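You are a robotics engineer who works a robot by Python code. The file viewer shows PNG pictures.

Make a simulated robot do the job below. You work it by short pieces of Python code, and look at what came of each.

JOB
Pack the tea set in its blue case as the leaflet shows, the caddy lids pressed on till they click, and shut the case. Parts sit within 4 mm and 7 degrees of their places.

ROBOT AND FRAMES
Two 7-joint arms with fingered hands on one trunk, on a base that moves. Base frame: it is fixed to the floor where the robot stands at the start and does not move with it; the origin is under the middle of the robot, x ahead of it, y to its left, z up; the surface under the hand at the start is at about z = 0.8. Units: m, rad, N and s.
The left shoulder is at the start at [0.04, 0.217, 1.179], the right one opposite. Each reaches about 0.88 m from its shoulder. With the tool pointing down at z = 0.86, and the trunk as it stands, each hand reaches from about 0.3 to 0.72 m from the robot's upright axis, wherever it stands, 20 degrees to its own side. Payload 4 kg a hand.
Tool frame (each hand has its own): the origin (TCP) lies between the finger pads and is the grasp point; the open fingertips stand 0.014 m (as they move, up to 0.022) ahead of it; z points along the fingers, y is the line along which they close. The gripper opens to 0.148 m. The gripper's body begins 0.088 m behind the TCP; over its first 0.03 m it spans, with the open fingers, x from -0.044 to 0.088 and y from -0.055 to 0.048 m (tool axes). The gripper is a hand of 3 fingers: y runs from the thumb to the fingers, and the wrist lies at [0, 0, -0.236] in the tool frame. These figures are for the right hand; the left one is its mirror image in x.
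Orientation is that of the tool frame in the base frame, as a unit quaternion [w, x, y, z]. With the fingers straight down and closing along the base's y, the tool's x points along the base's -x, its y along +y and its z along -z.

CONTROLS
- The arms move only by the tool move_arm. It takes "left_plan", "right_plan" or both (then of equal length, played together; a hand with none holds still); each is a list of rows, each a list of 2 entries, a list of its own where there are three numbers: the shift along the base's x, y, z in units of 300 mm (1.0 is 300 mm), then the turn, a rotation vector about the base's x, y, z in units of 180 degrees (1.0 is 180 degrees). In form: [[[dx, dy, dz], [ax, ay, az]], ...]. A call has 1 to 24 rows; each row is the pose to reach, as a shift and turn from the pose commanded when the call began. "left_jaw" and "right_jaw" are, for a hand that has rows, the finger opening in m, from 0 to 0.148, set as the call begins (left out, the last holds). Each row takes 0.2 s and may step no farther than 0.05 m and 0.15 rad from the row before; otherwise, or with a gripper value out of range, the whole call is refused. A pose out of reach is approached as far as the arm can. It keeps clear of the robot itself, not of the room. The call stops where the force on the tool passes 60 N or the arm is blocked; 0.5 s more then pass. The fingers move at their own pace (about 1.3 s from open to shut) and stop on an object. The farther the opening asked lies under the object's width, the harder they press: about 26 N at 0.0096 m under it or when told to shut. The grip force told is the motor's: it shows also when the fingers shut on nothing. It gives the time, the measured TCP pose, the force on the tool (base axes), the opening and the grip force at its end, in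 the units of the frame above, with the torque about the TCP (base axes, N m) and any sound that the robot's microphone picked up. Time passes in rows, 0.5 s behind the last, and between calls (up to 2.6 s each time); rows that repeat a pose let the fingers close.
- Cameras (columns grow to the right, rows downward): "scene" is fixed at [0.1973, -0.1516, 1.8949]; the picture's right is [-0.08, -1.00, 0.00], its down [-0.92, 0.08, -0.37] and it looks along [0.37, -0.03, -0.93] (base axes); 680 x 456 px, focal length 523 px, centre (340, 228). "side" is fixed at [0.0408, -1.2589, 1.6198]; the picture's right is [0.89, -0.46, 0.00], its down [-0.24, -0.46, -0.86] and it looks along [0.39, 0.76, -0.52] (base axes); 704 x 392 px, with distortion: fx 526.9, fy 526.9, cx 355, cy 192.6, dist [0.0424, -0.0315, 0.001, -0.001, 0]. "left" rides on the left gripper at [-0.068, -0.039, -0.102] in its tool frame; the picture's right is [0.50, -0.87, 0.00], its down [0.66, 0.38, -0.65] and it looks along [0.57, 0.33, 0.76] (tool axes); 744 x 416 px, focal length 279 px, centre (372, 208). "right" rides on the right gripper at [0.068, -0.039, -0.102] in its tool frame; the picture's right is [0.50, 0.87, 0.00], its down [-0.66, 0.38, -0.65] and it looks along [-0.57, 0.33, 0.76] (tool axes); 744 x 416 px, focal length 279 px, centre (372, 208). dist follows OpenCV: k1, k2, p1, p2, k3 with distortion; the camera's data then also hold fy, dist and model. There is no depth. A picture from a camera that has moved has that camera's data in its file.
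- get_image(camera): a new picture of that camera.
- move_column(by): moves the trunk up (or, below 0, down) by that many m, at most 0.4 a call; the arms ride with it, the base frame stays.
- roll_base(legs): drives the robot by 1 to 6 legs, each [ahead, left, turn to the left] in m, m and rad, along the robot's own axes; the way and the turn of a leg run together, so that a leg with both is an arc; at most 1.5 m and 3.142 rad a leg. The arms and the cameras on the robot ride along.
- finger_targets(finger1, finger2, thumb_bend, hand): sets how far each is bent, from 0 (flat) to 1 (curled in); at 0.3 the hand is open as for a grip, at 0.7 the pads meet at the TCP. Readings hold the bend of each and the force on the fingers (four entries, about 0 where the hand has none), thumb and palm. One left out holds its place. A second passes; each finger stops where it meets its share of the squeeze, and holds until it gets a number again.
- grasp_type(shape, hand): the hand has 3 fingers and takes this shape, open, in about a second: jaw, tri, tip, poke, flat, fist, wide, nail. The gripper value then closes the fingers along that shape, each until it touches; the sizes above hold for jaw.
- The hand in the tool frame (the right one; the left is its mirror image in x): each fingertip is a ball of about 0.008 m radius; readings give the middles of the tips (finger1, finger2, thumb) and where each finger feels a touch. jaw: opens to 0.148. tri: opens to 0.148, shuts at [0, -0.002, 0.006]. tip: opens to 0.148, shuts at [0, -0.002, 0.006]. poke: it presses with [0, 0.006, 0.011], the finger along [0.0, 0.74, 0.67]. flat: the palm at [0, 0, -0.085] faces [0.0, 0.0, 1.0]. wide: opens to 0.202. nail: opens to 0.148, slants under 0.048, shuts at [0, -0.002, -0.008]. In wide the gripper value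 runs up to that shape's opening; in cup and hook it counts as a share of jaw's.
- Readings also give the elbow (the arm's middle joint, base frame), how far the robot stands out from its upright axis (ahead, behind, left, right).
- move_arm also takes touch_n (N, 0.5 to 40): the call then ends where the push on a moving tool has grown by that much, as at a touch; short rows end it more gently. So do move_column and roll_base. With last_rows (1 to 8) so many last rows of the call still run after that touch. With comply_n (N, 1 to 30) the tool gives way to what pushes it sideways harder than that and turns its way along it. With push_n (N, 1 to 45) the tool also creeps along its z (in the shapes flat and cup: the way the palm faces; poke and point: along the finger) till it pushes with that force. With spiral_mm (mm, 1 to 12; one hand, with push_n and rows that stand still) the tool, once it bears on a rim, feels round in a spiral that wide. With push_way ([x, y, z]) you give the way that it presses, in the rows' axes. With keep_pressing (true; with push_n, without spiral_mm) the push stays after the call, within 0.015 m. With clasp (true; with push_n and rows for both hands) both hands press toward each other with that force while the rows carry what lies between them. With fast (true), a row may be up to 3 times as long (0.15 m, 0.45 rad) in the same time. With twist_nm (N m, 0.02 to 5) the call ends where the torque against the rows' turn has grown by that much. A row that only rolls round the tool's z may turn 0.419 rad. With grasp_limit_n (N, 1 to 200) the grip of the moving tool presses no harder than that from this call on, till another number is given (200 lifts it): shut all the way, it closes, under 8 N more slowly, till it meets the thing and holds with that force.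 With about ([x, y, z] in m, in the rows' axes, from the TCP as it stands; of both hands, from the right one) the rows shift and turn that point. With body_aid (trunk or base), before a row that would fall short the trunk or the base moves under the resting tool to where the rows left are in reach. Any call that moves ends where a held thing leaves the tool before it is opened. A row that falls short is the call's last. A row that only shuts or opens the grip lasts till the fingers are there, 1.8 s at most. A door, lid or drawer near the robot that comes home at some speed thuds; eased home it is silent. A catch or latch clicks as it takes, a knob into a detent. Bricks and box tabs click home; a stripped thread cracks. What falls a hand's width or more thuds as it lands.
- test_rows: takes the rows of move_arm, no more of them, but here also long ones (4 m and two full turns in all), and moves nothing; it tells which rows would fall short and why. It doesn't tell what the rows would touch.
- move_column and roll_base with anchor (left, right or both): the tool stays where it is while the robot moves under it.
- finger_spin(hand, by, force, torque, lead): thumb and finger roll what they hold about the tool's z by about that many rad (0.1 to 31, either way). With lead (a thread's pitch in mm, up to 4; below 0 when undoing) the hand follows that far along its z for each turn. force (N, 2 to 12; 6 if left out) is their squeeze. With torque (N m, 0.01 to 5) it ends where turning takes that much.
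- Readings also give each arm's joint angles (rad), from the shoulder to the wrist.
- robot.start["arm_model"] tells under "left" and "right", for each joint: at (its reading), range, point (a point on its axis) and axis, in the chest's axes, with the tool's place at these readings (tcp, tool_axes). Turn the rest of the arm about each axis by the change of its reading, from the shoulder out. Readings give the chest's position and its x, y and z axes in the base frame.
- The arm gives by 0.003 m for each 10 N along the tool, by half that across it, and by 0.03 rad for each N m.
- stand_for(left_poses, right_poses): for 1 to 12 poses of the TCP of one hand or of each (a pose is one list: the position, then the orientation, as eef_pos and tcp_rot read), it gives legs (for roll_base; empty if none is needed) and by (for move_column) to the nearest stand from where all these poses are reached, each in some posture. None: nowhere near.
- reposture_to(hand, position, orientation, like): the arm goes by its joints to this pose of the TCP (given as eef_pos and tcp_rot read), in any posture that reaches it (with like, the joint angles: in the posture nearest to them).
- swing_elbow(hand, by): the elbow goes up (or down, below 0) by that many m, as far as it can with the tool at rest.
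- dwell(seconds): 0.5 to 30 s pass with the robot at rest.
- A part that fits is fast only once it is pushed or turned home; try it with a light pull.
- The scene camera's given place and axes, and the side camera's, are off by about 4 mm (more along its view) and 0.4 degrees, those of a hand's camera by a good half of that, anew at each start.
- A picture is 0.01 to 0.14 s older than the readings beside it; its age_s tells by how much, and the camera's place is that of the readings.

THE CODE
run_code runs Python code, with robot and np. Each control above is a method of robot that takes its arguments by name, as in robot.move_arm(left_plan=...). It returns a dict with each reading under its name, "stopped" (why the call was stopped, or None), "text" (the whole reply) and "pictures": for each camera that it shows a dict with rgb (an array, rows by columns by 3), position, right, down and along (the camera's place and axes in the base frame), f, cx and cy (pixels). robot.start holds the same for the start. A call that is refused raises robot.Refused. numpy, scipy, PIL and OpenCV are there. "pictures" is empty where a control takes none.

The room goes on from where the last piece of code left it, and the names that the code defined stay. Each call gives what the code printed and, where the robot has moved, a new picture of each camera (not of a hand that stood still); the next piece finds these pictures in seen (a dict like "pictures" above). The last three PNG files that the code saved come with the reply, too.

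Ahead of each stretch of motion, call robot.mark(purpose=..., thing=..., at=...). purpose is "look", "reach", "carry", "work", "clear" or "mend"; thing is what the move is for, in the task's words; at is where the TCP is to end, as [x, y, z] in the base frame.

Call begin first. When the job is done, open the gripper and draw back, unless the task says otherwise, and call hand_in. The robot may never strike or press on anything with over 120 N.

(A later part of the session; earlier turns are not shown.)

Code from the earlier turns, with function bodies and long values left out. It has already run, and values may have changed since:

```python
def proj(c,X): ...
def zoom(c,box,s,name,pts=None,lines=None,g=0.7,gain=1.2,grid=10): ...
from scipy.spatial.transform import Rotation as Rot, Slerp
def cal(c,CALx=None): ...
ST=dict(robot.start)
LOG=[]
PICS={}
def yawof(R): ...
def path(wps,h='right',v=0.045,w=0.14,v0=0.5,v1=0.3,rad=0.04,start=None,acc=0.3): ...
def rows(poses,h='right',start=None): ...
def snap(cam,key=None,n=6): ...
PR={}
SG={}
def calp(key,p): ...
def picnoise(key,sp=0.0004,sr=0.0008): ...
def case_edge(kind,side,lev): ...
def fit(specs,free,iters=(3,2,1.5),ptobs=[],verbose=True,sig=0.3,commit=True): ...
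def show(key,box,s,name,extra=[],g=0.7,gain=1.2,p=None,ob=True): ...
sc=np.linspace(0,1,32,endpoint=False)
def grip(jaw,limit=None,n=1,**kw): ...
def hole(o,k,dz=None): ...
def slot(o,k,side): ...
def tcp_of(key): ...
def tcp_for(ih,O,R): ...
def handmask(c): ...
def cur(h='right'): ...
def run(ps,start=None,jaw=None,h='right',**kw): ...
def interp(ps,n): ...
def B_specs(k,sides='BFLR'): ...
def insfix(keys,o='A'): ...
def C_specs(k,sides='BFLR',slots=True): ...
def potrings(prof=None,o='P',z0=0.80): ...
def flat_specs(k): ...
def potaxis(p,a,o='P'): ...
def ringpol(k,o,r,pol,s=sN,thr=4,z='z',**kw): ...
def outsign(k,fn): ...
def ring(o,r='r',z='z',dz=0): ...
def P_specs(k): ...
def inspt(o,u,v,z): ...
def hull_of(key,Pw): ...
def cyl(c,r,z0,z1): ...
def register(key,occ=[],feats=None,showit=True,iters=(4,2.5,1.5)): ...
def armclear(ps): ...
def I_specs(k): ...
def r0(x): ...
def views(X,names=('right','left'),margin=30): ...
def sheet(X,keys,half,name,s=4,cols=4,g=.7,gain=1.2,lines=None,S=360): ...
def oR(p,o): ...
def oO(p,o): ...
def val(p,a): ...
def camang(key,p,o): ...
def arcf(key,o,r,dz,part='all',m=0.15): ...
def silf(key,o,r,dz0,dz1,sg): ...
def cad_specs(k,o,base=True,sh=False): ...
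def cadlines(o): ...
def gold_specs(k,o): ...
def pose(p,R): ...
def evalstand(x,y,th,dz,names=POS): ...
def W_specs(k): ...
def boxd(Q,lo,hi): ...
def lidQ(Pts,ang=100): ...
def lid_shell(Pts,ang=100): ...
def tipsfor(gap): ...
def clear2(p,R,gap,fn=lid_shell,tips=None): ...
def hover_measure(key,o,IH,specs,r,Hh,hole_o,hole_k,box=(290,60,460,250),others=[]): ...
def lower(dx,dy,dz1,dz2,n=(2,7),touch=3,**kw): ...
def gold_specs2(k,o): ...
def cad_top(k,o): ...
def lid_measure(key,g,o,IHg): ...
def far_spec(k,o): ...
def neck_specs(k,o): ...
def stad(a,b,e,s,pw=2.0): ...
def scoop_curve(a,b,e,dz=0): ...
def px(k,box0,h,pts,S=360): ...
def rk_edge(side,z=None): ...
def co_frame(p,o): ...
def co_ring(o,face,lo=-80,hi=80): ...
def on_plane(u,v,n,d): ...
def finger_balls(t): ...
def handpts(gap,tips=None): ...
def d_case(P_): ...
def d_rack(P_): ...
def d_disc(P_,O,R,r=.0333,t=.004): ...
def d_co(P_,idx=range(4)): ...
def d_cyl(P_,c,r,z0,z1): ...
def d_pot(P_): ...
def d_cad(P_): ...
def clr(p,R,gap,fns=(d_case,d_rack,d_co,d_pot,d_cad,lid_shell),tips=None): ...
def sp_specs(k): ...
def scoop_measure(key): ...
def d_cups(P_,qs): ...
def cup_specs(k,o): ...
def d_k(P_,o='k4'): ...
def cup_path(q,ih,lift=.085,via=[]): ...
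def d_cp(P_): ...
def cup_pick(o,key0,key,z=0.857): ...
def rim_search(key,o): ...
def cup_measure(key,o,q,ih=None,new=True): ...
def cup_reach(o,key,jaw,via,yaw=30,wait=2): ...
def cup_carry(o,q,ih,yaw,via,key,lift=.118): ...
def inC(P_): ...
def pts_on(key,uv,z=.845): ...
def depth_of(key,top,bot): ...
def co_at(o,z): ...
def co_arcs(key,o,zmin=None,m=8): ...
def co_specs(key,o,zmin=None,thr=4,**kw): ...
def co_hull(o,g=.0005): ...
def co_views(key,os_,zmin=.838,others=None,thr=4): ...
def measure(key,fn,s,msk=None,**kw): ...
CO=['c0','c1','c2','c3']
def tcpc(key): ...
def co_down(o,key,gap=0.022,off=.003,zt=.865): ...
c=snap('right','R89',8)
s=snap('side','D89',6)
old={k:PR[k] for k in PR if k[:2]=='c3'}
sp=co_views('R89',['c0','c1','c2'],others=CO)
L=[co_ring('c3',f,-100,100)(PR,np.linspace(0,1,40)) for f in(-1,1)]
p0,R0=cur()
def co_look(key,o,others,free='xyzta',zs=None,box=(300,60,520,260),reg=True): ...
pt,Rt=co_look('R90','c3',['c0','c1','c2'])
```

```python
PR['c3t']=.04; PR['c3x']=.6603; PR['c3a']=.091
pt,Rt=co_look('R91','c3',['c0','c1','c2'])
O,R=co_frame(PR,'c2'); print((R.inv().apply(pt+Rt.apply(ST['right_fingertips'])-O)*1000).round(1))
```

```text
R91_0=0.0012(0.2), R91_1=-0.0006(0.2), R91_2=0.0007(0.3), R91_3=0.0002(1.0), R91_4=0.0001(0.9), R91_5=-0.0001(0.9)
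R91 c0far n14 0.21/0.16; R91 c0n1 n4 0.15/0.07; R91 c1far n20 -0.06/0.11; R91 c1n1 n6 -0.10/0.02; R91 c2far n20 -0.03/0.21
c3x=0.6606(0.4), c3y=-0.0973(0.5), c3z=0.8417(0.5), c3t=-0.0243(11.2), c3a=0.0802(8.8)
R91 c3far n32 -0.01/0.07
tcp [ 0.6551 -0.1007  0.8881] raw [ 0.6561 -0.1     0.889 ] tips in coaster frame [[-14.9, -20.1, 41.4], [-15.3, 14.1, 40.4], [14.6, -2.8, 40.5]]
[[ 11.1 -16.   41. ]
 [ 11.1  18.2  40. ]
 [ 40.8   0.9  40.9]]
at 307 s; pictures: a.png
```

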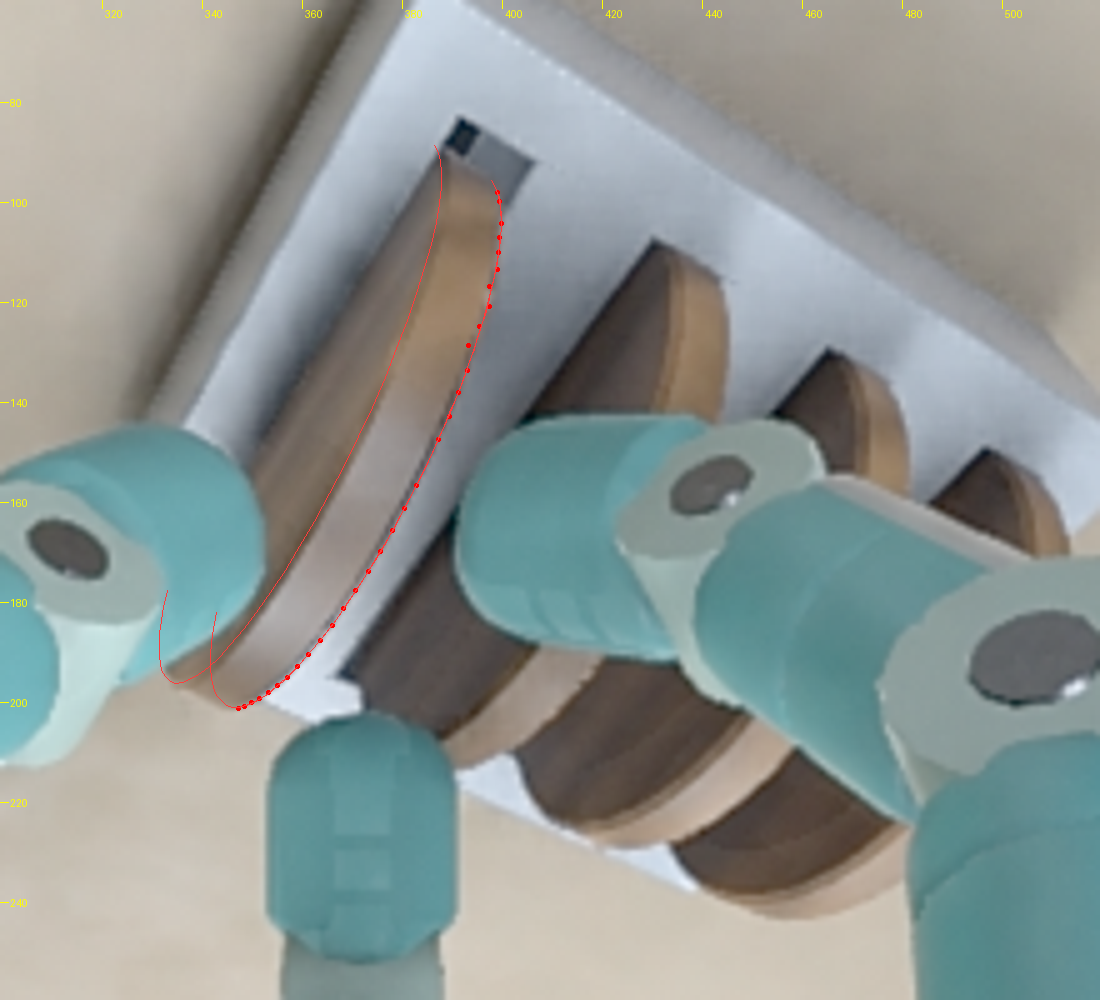

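```python
robot.mark(purpose='reach',thing='coaster',at=[0.657,-0.098,0.871])
r=lower(0.0011,0.0022,0.0005,0.0175,(1,6),touch=3)
pt,Rt=co_look('R92','c3',['c0','c1'])
zoom(PICS['R92'],(300,60,520,260),5,'b.png',g=.55,gain=1.5,lines=[proj(calp('R92',PR),co_ring('c2',f,-100,100)(PR,np.linspace(0,1,40))) for f in(-1,1)])
```

```text
t 308.9 stopped: None | pos [ 0.657  -0.0974  0.8716] yaw 95.0 z [-0.001 -0.001 -1.   ] F [0.6, -0.1, 0.5] M [-0.01, 0.0, 0.0] gap 0.0229 grip 0.0 ff [0.2, 0.0, 0.0, 0.0, 0.0, 0.1]
   q [ 1.4   0.83 -1.53  1.36 -2.22  1.76  0.4 ] tips [[0.017, 0.0103, 0.0054], [-0.0172, 0.0104, 0.0064], [0.0, -0.0194, 0.0056]]
   >> right joints allow a turn about the tool's z of: [2.967, -3.491]
moved [ 0.0002  0.0029 -0.0179]
R92_0=0.0019(0.2), R92_1=-0.0014(0.2), R92_2=0.0006(0.4), R92_3=0.0006(1.0), R92_4=0.0003(1.0), R92_5=-0.0006(1.0)
R92 c0far n5 0.31/0.09; R92 c0n1 n4 0.14/0.09; R92 c1far n20 -0.19/0.10; R92 c1n1 n6 -0.09/0.07
c3x=0.6608(0.3), c3y=-0.0977(0.4), c3z=0.8417(0.4), c3t=-0.0056(7.8), c3a=0.0931(3.7)
R92 c3far n21 0.06/0.29; R92 c3n1 n8 -0.00/0.09
tcp [ 0.6556 -0.0977  0.871 ] raw [ 0.6567 -0.0961  0.8724] tips in coaster frame [[-15.5, -16.5, 23.9], [-15.4, 17.7, 22.9], [14.3, 0.4, 23.6]]
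at 309 s; pictures: scene, right, side, a.png, b.png
```

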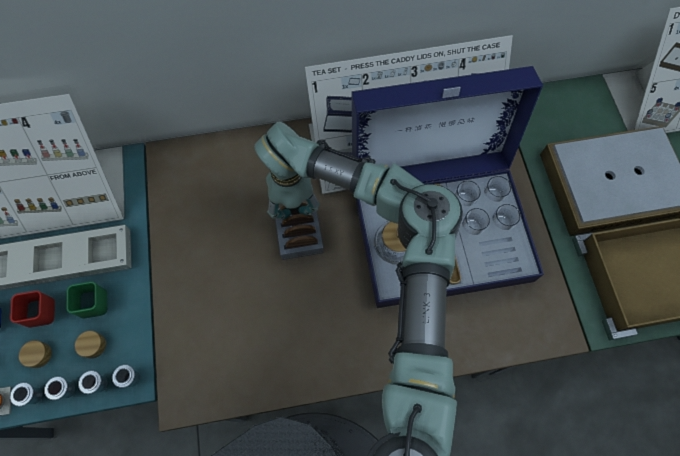

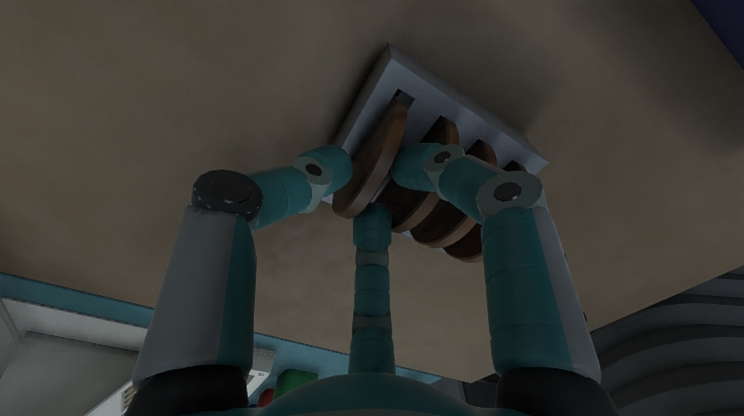

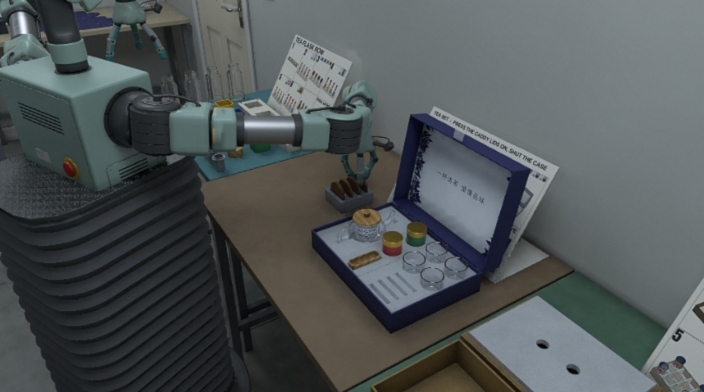

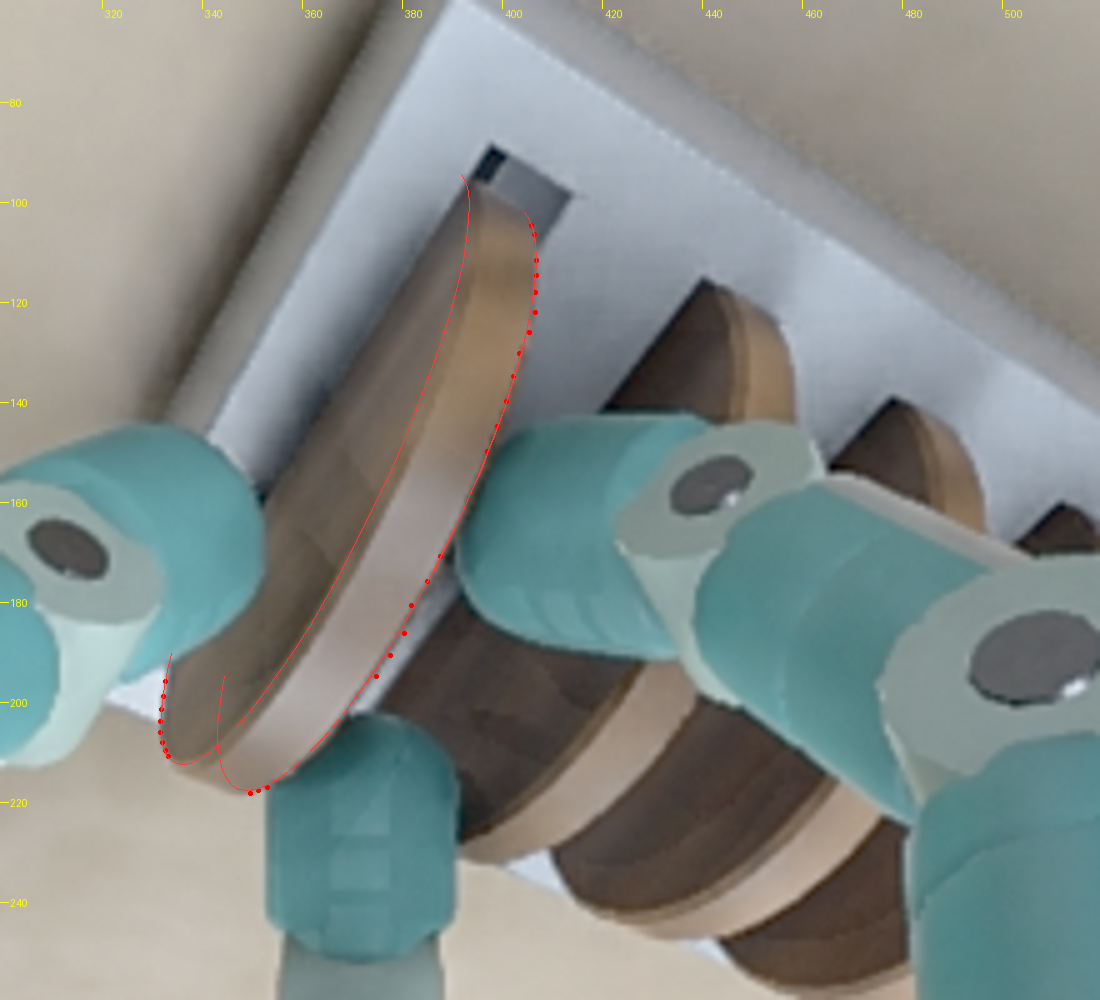

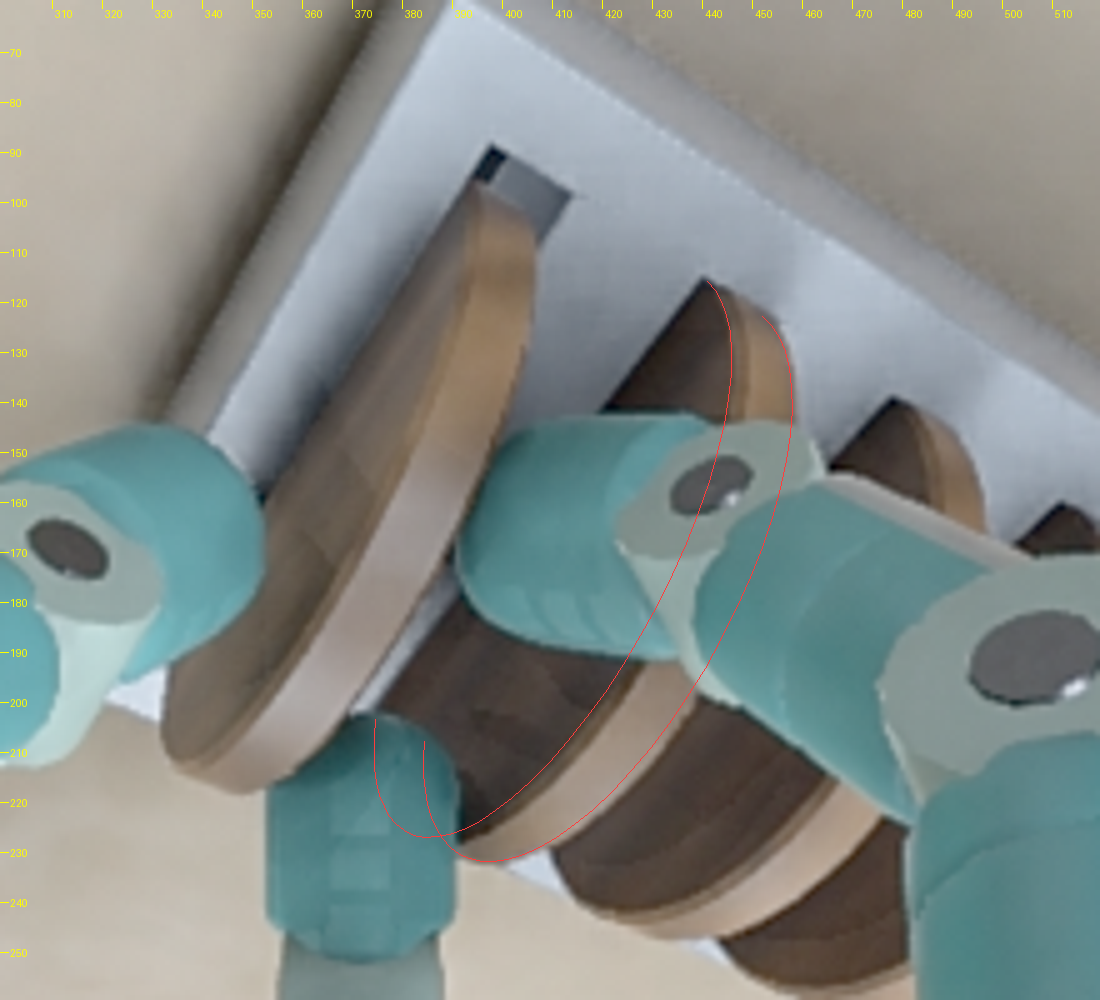

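```python
r=grip(0.0,limit=9,n=2)
pt,Rt=co_look('R93','c3',['c0','c1'])
```

```text
t 310.3 stopped: None | pos [ 0.6571 -0.0976  0.8714] yaw 95.0 z [ 0.  0. -1.] F [-0.1, -0.4, -0.1] M [0.03, 0.02, 0.01] gap 0.0093 grip 9.0 ff [8.0, 6.6, 0.0, 0.0, 8.2, 0.0]
   q [ 1.4   0.83 -1.53  1.36 -2.22  1.76  0.4 ] tips [[0.0048, 0.0051, 0.0047], [-0.0074, 0.0052, 0.0045], [-0.0008, -0.0147, 0.0056]]
   >> left_mean force: [0.25, -0.12, 0.08] | right_mean force: [-0.02, -0.07, -0.01] | right_touch: [[0.0027, 0.0026, 0.0048], [-0.0031, 0.0024, 0.0039], [-0.0003, -0.0092, 0.0049]] | right joints allow a turn about the tool's z of: [2.967, -3.491]
R93_0=0.0021(0.2), R93_1=-0.0014(0.2), R93_2=0.0013(0.2), R93_3=0.0004(1.0), R93_4=0.0002(1.0), R93_5=-0.0000(1.0)
R93 c0far n11 0.10/0.18; R93 c0n1 n4 0.17/0.07; R93 c1far n19 -0.03/0.16; R93 c1n1 n6 -0.02/0.04
c3x=0.6595(0.3), c3y=-0.0963(0.4), c3z=0.8417(0.4), c3t=0.0538(11.5), c3a=0.0814(3.1)
R93 c3far n18 0.00/0.19; R93 c3n1 n6 -0.02/0.09
tcp [ 0.6553 -0.0977  0.8704] raw [ 0.6568 -0.0964  0.8723] tips in coaster frame [[-10.7, -5.9, 23.4], [-10.9, 6.3, 23.6], [9.1, -0.2, 23.6]]
at 310 s; pictures: scene, right, side, a.png
```

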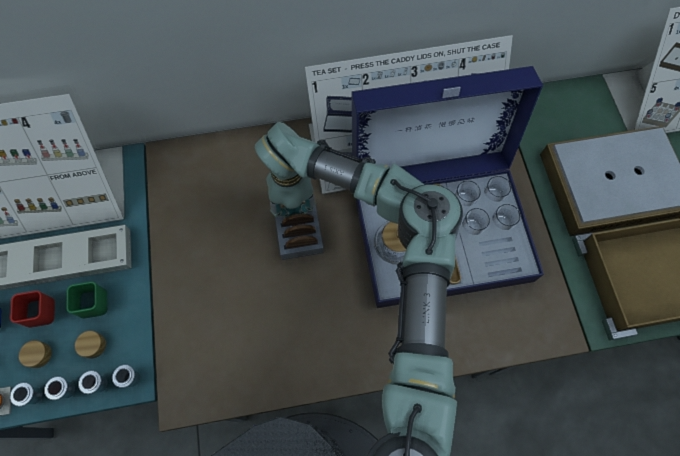

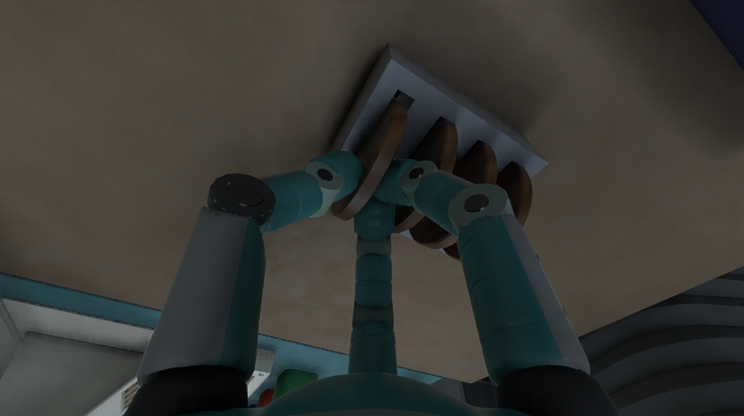

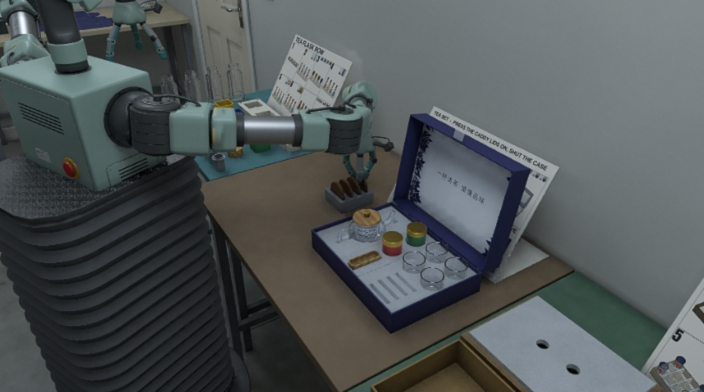

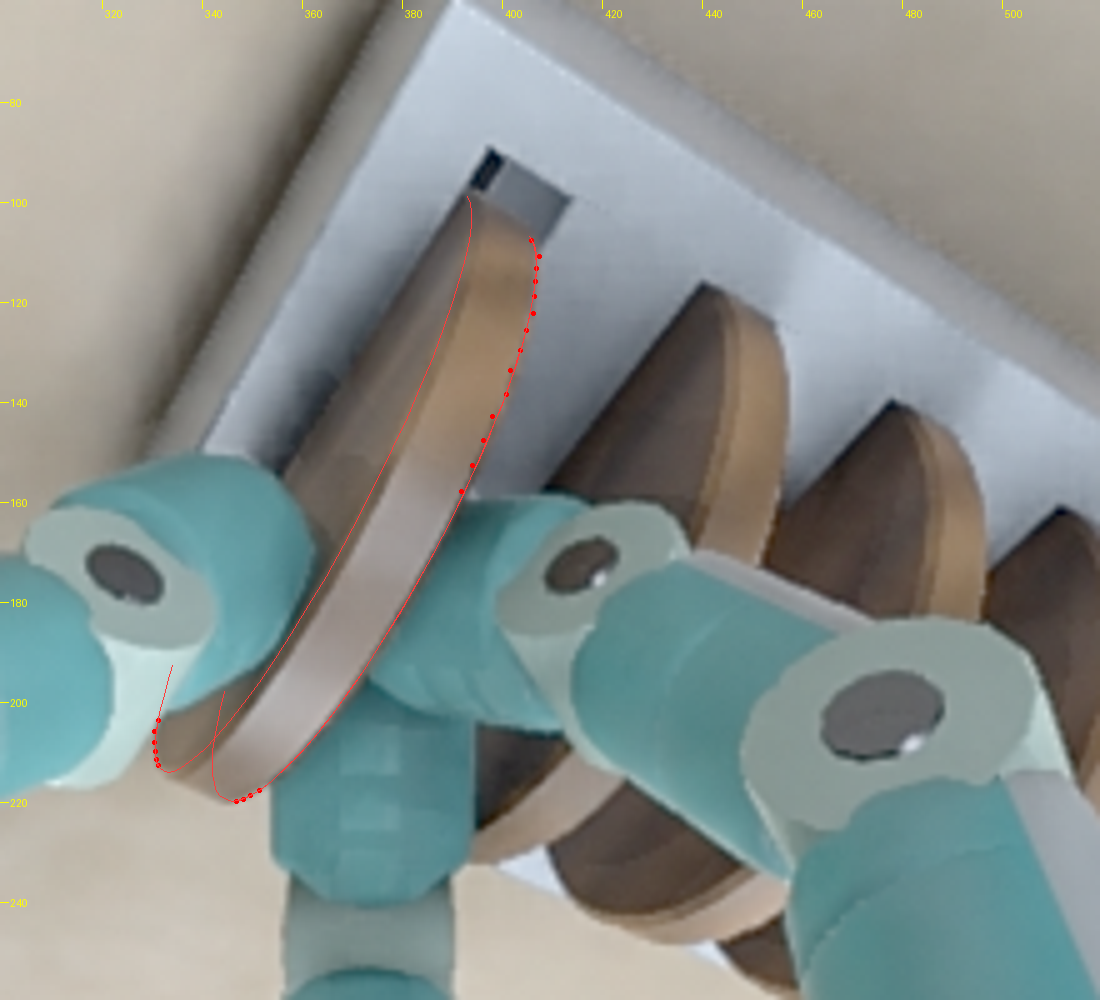

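```python
def co_inhand(o,key):
    O,R=co_frame(PR,o); pt,Rt=tcp_of(key); pt=pt+calp(key,PR)['position']-cal(PICS[key])['position']; return Rt.inv().apply(O-pt),Rt.inv()*R
def co_set(o,O,R):
    n=R.apply([1,0,0]); PR[o+'x'],PR[o+'y'],PR[o+'z']=O; PR[o+'a']=np.arctan2(n[1],n[0]); PR[o+'t']=-np.arcsin(n[2])
IHc=co_inhand('c3','R93'); print(IHc[0])
robot.mark(purpose='carry',thing='coaster',at=[0.478,-0.526,0.878])
p0,R0=cur(); r=run(path([(p0+[0,0,.05],R0)],v=0.02,v0=0.3,v1=0.5))
def co_held(key,o,ih,box=(300,60,520,260),new=True,zmin=None,name='a.png',others=[]):
    if new: c=snap('right',key,8); picnoise(key,0.0008,0.001); PICS[key]['mask']=handmask(c)
    pt,Rt=tcp_of(key); pt=pt+calp(key,PR)['position']-cal(PICS[key])['position']; co_set(o,pt+Rt.apply(ih[0]),Rt*ih[1])
    SG[o+'z']=(PR[o+'z'],.003); SG[o+'a']=(PR[o+'a'],.04); SG[o+'t']=(PR[o+'t'],.08)
    for w in (5,3,2,1.5): fit(co_views(key,[o],zmin=zmin,others=others+[o],thr=2.5),[o+a for a in 'xyzta'],iters=(w,),verbose=2 if w==1.5 else 0)
    show(key,box,5,name,extra=[co_ring(o,f,-180,180)(PR,np.linspace(0,1,60)) for f in(-1,1)],g=.55,gain=1.5)
    ih=co_inhand(o,key); O,R=co_frame(PR,o); print('in hand',ih[0],'bottom',O+R.apply([0,0,-PR['coR']])); return ih
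IHc=co_held('R94','c3',IHc); zoom(PICS['R94'],(300,60,520,260),5,'b.png',g=.55,gain=1.5); s=snap('side','D94',6); zoom(s,(315,130,405,220),10,'c.png',lines=[proj(calp('D94',PR),co_ring('c3',f,-180,180)(PR,np.linspace(0,1,60))) for f in(-1,1)])
```

```text
[-0.0011 -0.0043  0.0287]
t 311.9 stopped: None | pos [ 0.6567 -0.0956  0.9217] yaw 95.0 z [ 0.  0. -1.] F [0.4, 0.5, -0.4] M [0.01, 0.0, 0.02] gap 0.0092 grip 8.7 ff [8.5, 7.5, 0.0, 0.1, 8.4, 0.1]
   q [ 1.51  0.84 -1.54  1.39 -2.2   1.87  0.37] tips [[0.0048, 0.0051, 0.0047], [-0.0074, 0.0052, 0.0045], [-0.0008, -0.0147, 0.0056]]
   >> right_touch: [[0.0025, 0.0017, 0.0039], [-0.0038, 0.002, 0.005], [0.0002, -0.0094, 0.0049]] | right joints allow a turn about the tool's z of: [2.967, -3.491]
c3x=0.6611(0.2), c3y=-0.0955(0.3), c3z=0.8928(0.4), c3t=0.0559(3.5), c3a=0.0851(3.0)
R94 c3far n20 -0.02/0.11; R94 c3near n28 -0.00/0.23
in hand [-0.0006 -0.004   0.0285] bottom [ 0.6592 -0.0957  0.8587]
at 312 s; pictures: scene, right, side, a.png, b.png, c.png
```

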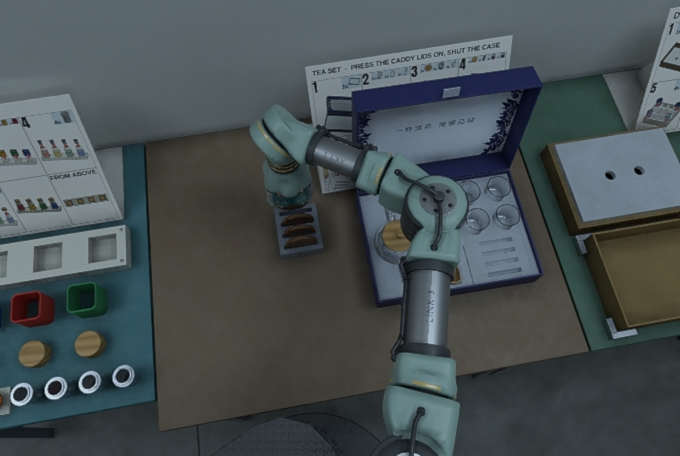

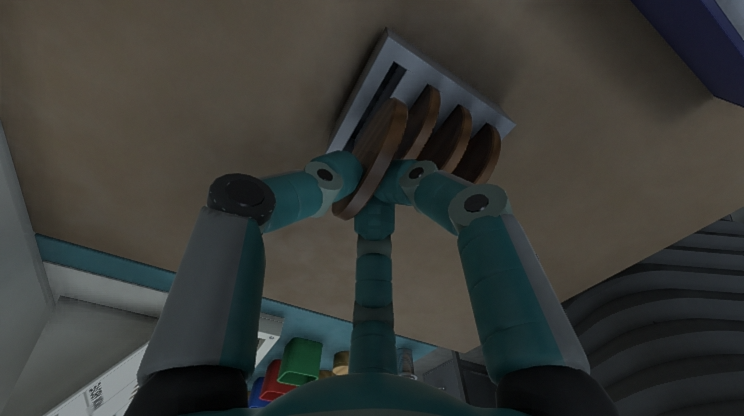

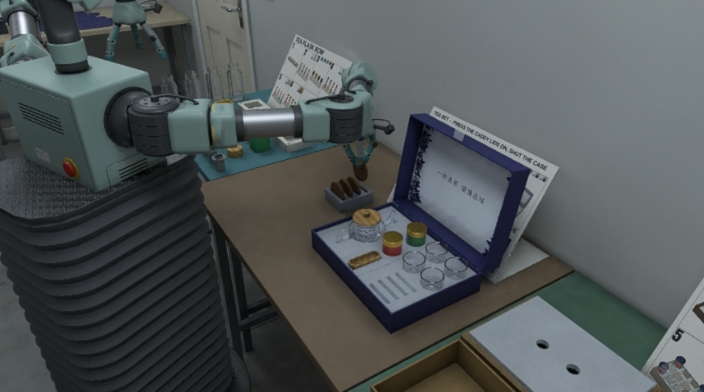

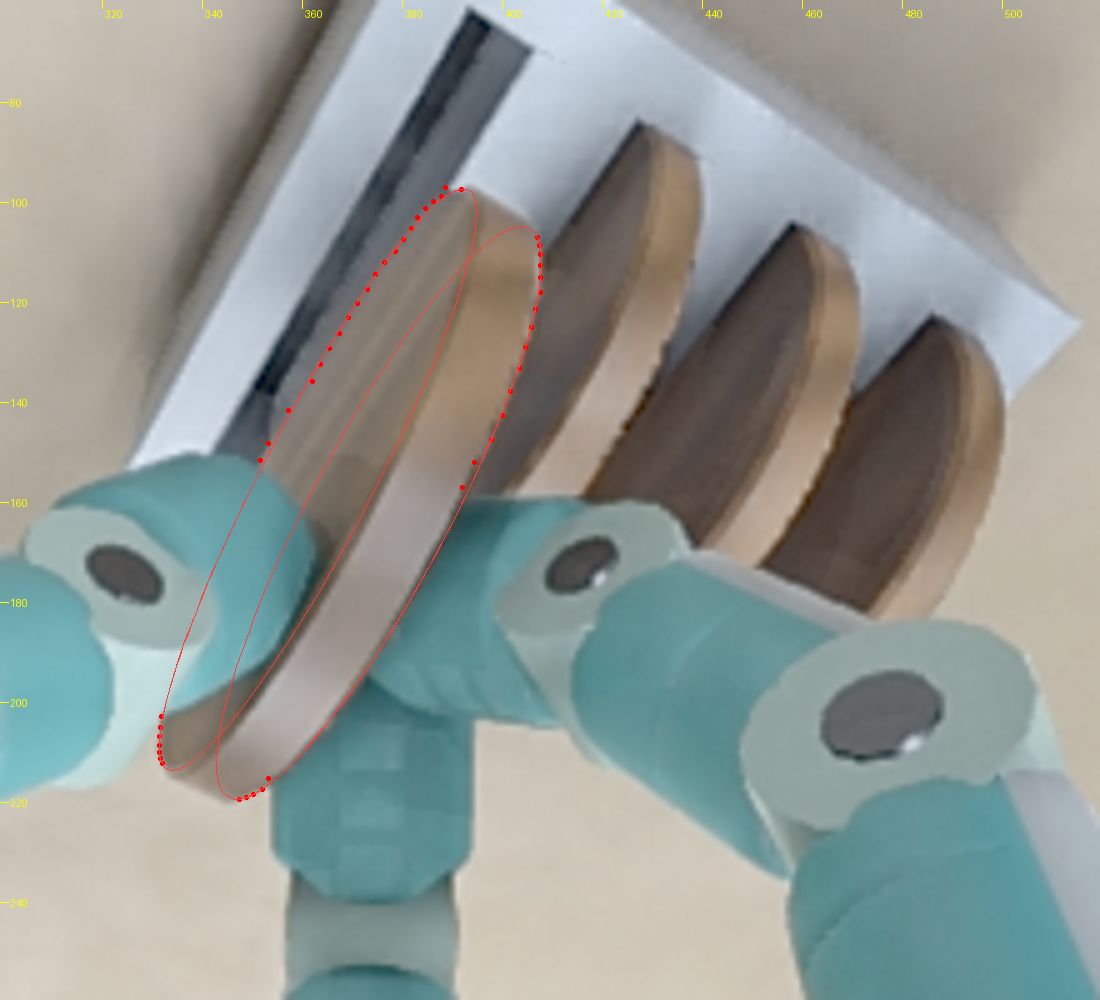

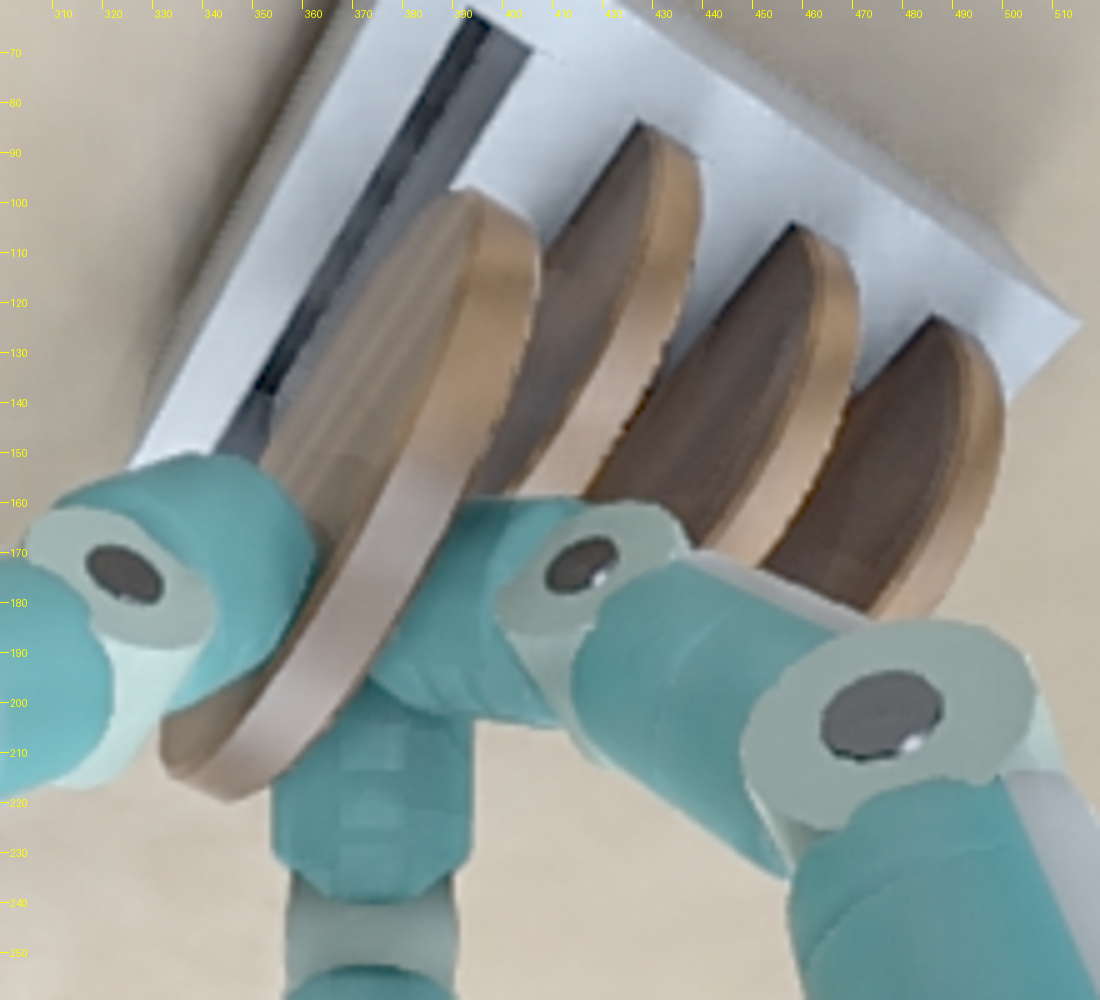

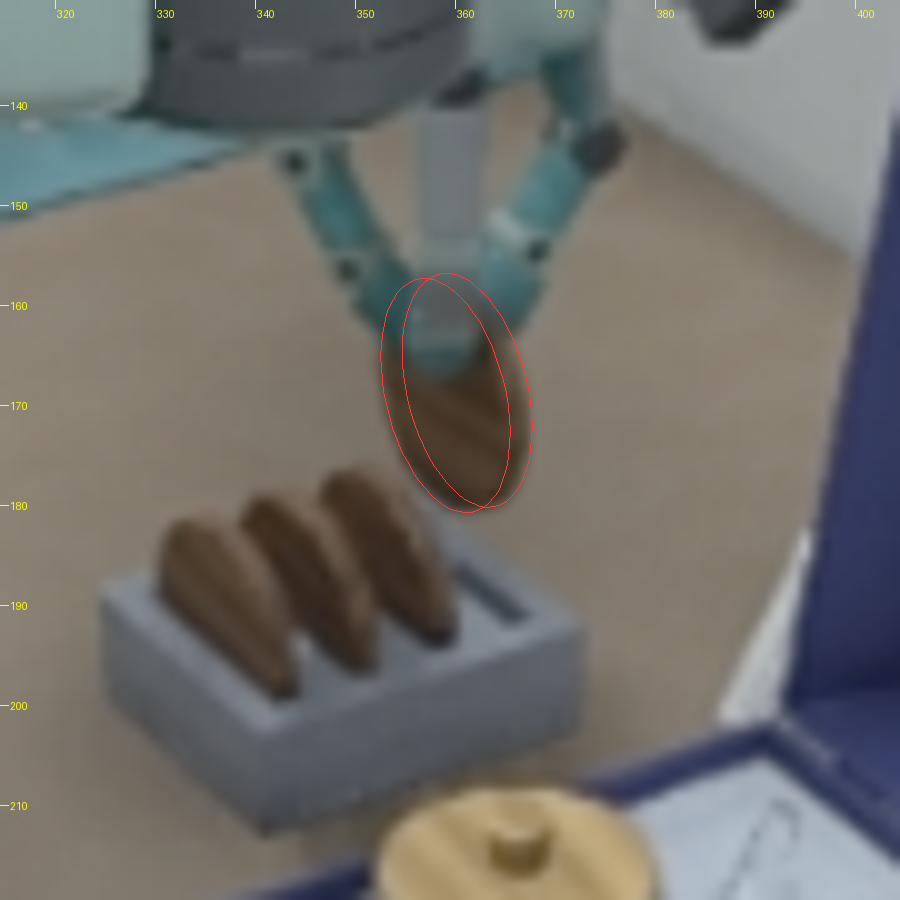

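```python
COP=[]   # coasters placed: (name, slot)
def slot_pose(k,z): return inspt('C',PR[k+'u'],PR[k+'v'],z),Rot.from_euler('z',PR['Ca'])
def d_cop(P_): return np.min([d_disc(P_,*slot_pose(k,.847),r=.0343) for o,k in COP],0) if COP else np.ones(len(P_))
RACK=[0,1,2]
def d_co(P_,idx=None):
    idx=RACK if idx is None else idx
    return np.min([d_disc(P_,*co_frame(PR,'c%d'%i),r=.0343) for i in idx],0) if len(idx) else np.ones(len(P_))
ALL=(d_case,d_rack,d_co,d_pot,d_cad,lid_shell,d_cp,d_cop)
def co_pts(p,R,ih):
    an=np.linspace(0,2*np.pi,36); return p+R.apply(ih[0]+ih[1].apply(np.vstack([np.stack([f*.0037+0*an,.0341*np.sin(an),.0341*np.cos(an)],1) for f in(-1,1)])))
def co_carry(o,k,ih,key,up=.04,zh=.8855,test=False):
    p0,R0=cur(); O,R=slot_pose(k,zh); pT,Rq=tcp_for(ih,O,R)
    wps=[(p0+[0,0,up],R0,0.015),([p0[0]-.045,p0[1]-.05,0.985],R0,0.06),([pT[0]+.004,pT[1]+.02,.995],Rq,0.05),(pT+[0,0,.03],Rq,.01),(pT,Rq)]
    ps=path(wps,v=0.045,v0=0.3,v1=0.2); m=[min(clr(p,R_,0.012,ALL).values()) for p,R_ in ps]
    mf=[round(min(f(co_pts(p,R_,ih)).min() for f in ALL if f is not d_rack)*1000) for p,R_ in ps]; print(len(ps),m,mf,armclear(ps))
    t=robot.test_rows(right_plan=rows(ps))['text']
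    if test or 'every row is in reach' not in t or min(mf)<8 or min(m)<8: print(t); return None
    robot.mark(purpose='carry',thing='coaster',at=[float(pT[0]),float(pT[1]),float(pT[2]-.038)])
    return run(ps)
r=co_carry('c3','t4',IHc,'R95',up=.035)
if r:
    IHc=co_held('R95','c3',IHc)
    c=PICS['R95']; zoom(c,(0,0,744,416),2,'b.png',grid=20,lines=[proj(calp('R95',PR),slot('C',k,sd)(PR,np.linspace(0,1,2))) for k in('t1','t2','t3','t4') for sd in 'BFLR'])
```

```text
15 [47.5, 43.9, 39.7, 55.1, 73.6, 76.3, 70.7, 74.8, 93.6, 99.8, 115.6, 115.4, 82.1, 56.9, 44.9] [18, 25, 41, 62, 59, 37, 23, 30, 50, 61, 83, 71, 37, 16, 12] [0.0397 0.0728]
t 315.6 stopped: None | pos [ 0.4755 -0.5281  0.9135] yaw 95.2 z [ 0.058  0.004 -0.998] F [0.0, 0.2, -0.4] M [-0.01, -0.02, 0.02] gap 0.0092 grip 8.9 ff [8.5, 0.1, 0.0, 0.0, 8.0, 0.1]
   q [ 1.79  2.02 -1.8   1.84 -2.26  1.83 -0.33] tips [[0.0048, 0.0051, 0.0047], [-0.0074, 0.0052, 0.0045], [-0.0008, -0.0147, 0.0056]]
   >> right_touch: [[0.0018, 0.0019, 0.0052], -, [-0.0002, -0.009, 0.0049]] | right joints allow a turn about the tool's z of: [3.665, -2.793]
c3x=0.4798(0.1), c3y=-0.5269(0.2), c3z=0.8839(0.4), c3t=-0.0071(3.0), c3a=0.0830(2.9)
R95 c3far n19 -0.01/0.25; R95 c3near n30 0.01/0.10
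in hand [-0.0008 -0.0042  0.0289] bottom [ 0.48   -0.5268  0.8498]
at 316 s; pictures: scene, right, side, a.png, b.png
```

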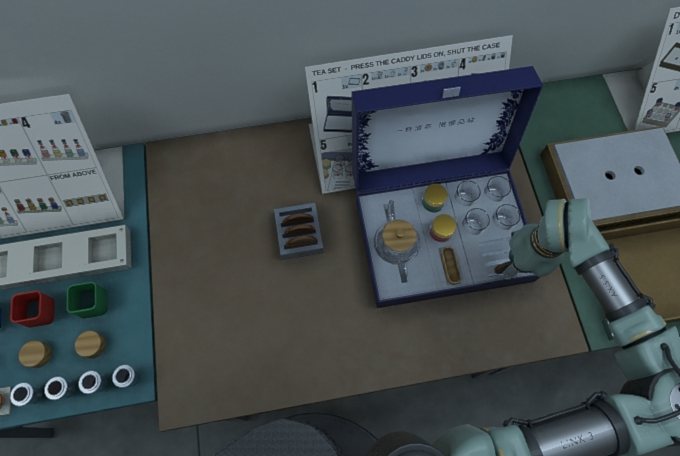

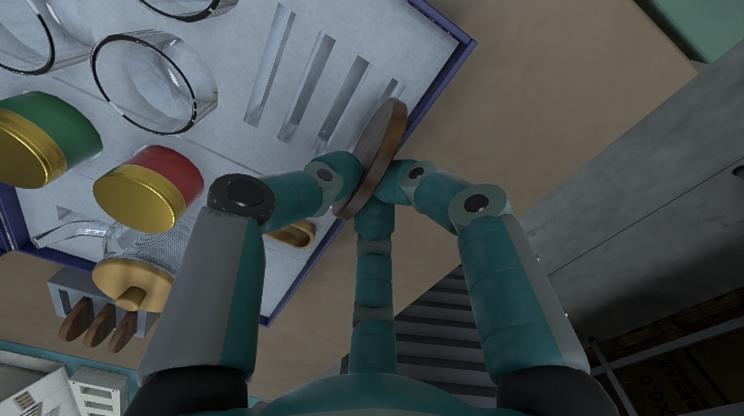

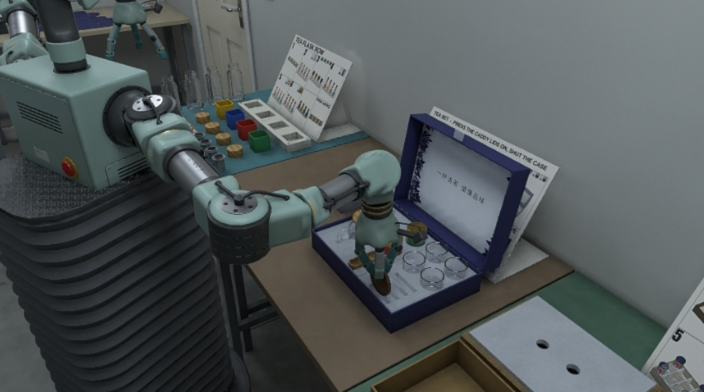

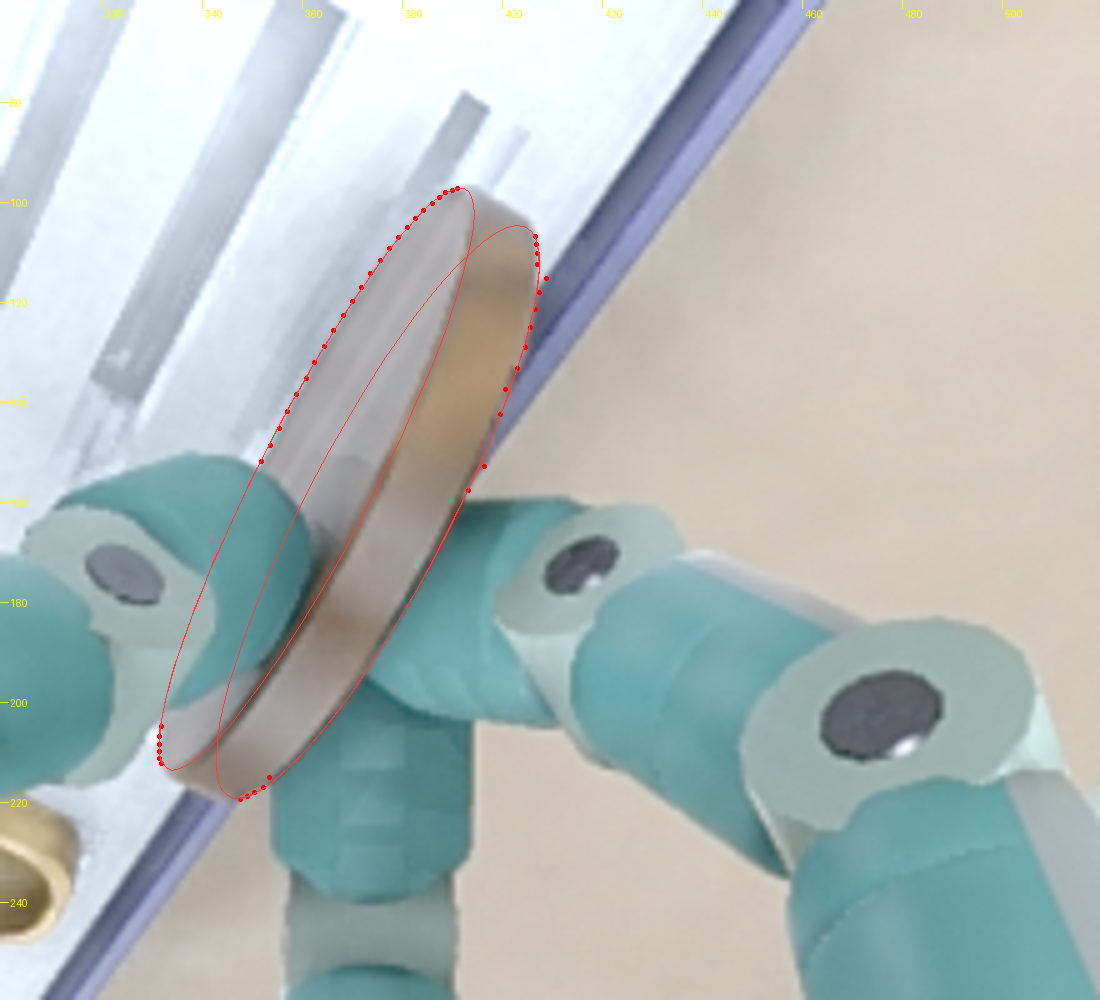

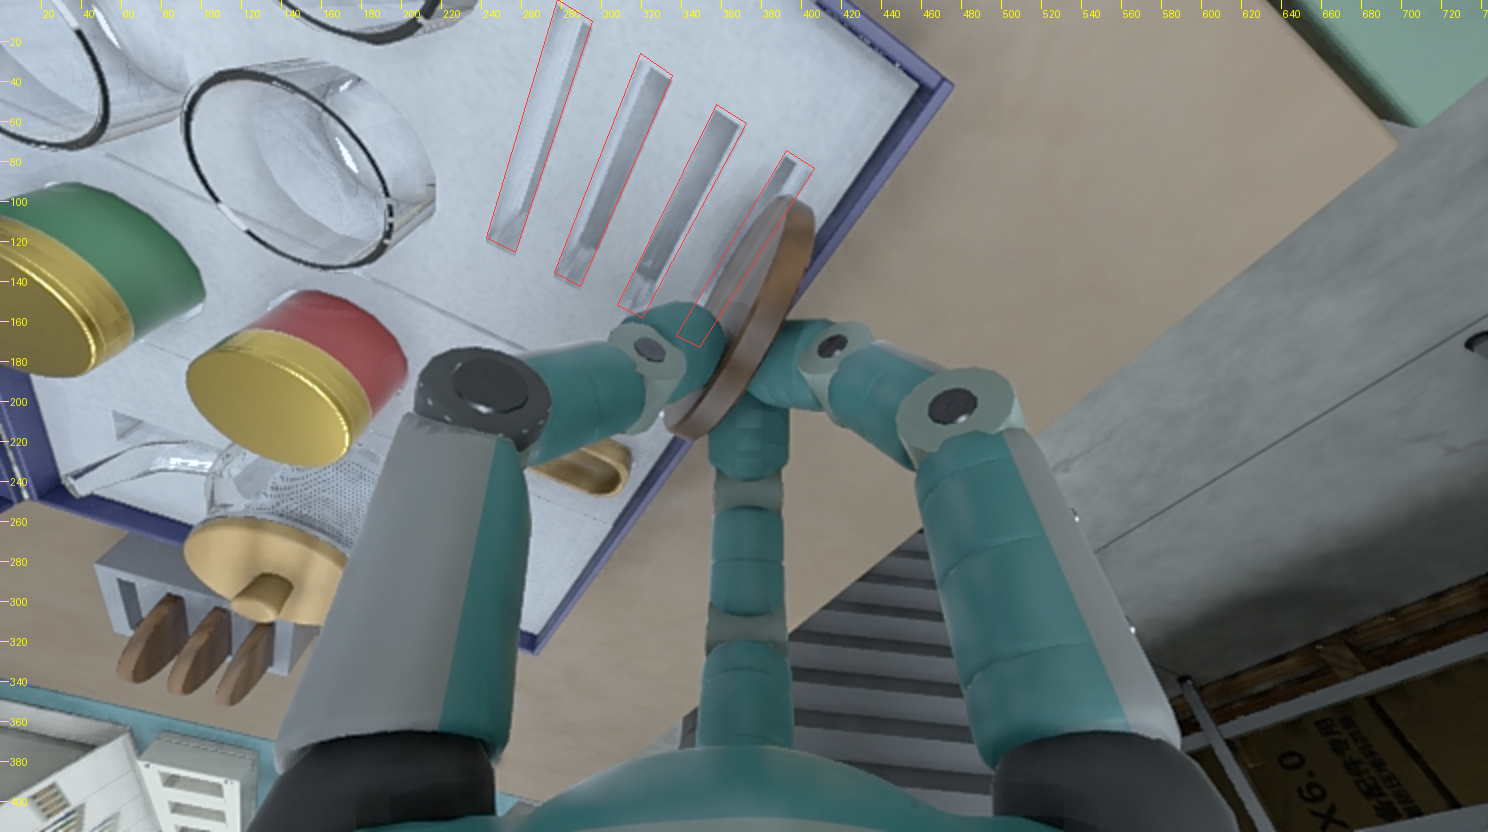

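```python
for k in('t1','t2','t3','t4'): PR[k+'v']=-.0002; PR[k+'L']=.0722
def slot_reg(key,o,ks=('t1','t2','t3','t4'),occ=[],box=(230,0,490,190),iters=(2.5,1.5,1.2)):
    c=dict(PICS[key]); c.pop('mask',None); c['occ']=[hull_of(key,co_hull(q,.0012)) for q in [o]+occ]; m=handmask(c)
    sp=[(key,k+sd,slot('C',k,sd),np.linspace(.04,.96,24) if sd in 'BF' else np.linspace(.25,.75,3),dict(thr=2.5,sig=.5,msk=m)) for k in ks for sd in 'BFLR']
    sp+=[(key,'co'+sd,case_edge('o',sd,'top'),np.linspace(.03,.97,40),dict(thr=6,sig=.5,msk=m)) for sd in 'F']
    sp+=[(key,h,hole('A',h),sc,dict(thr=2.5,sig=.6,msk=m)) for h in()]
    fit(sp,[key+'_%d'%i for i in range(6)],iters=iters,verbose=3); show(key,box,6,'b.png',g=1,gain=1.3)
slot_reg('R95','c3')
IHc=co_held('R95','c3',IHc,new=False)
def co_rel(o,k):
    O,R=co_frame(PR,o); S,Rs=slot_pose(k,.845); b=O+R.apply([0,0,-PR['coR']]); q=Rs.inv().apply(b-S); print('bottom rel. slot (u,v,z) mm',(q*1000).round(1),'yaw err deg %.2f lean deg %.2f'%(np.degrees(PR[o+'a']-PR['Ca']),np.degrees(PR[o+'t']))); return q
q=co_rel('c3','t4')
```

```text
R95_0=-0.0001(0.2), R95_1=-0.0006(0.2), R95_2=0.0002(0.2), R95_3=0.0007(1.0), R95_4=-0.0002(0.9), R95_5=0.0007(0.8)
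R95 t1B n24 -0.05/0.08; R95 t1F n24 -0.18/0.17; R95 t1L n3 0.45/0.01; R95 t1R n2 -0.37/0.02; R95 t2B n18 0.08/0.13; R95 t2F n24 -0.00/0.08; R95 t2L n3 0.66/0.08; R95 t2R n2 -0.16/0.03; R95 t3B n24 0.09/0.04; R95 t3F n22 0.13/0.35; R95 t3R n3 -0.11/0.02; R95 t4B n7 0.14/0.08; R95 t4F n2 0.15/0.03; R95 t4R n3 0.02/0.02; R95 coF n17 -0.43/0.21
c3x=0.4801(0.1), c3y=-0.5271(0.2), c3z=0.8834(0.4), c3t=-0.0072(3.0), c3a=0.0823(2.9)
R95 c3far n19 -0.01/0.25; R95 c3near n30 0.01/0.10
in hand [-0.0007 -0.0042  0.0289] bottom [ 0.4803 -0.5271  0.8492]
bottom rel. slot (u,v,z) mm [ 0.1 -1.5  4.2] yaw err deg 0.10 lean deg -0.41
at 316 s; pictures: b.png, a.png
```

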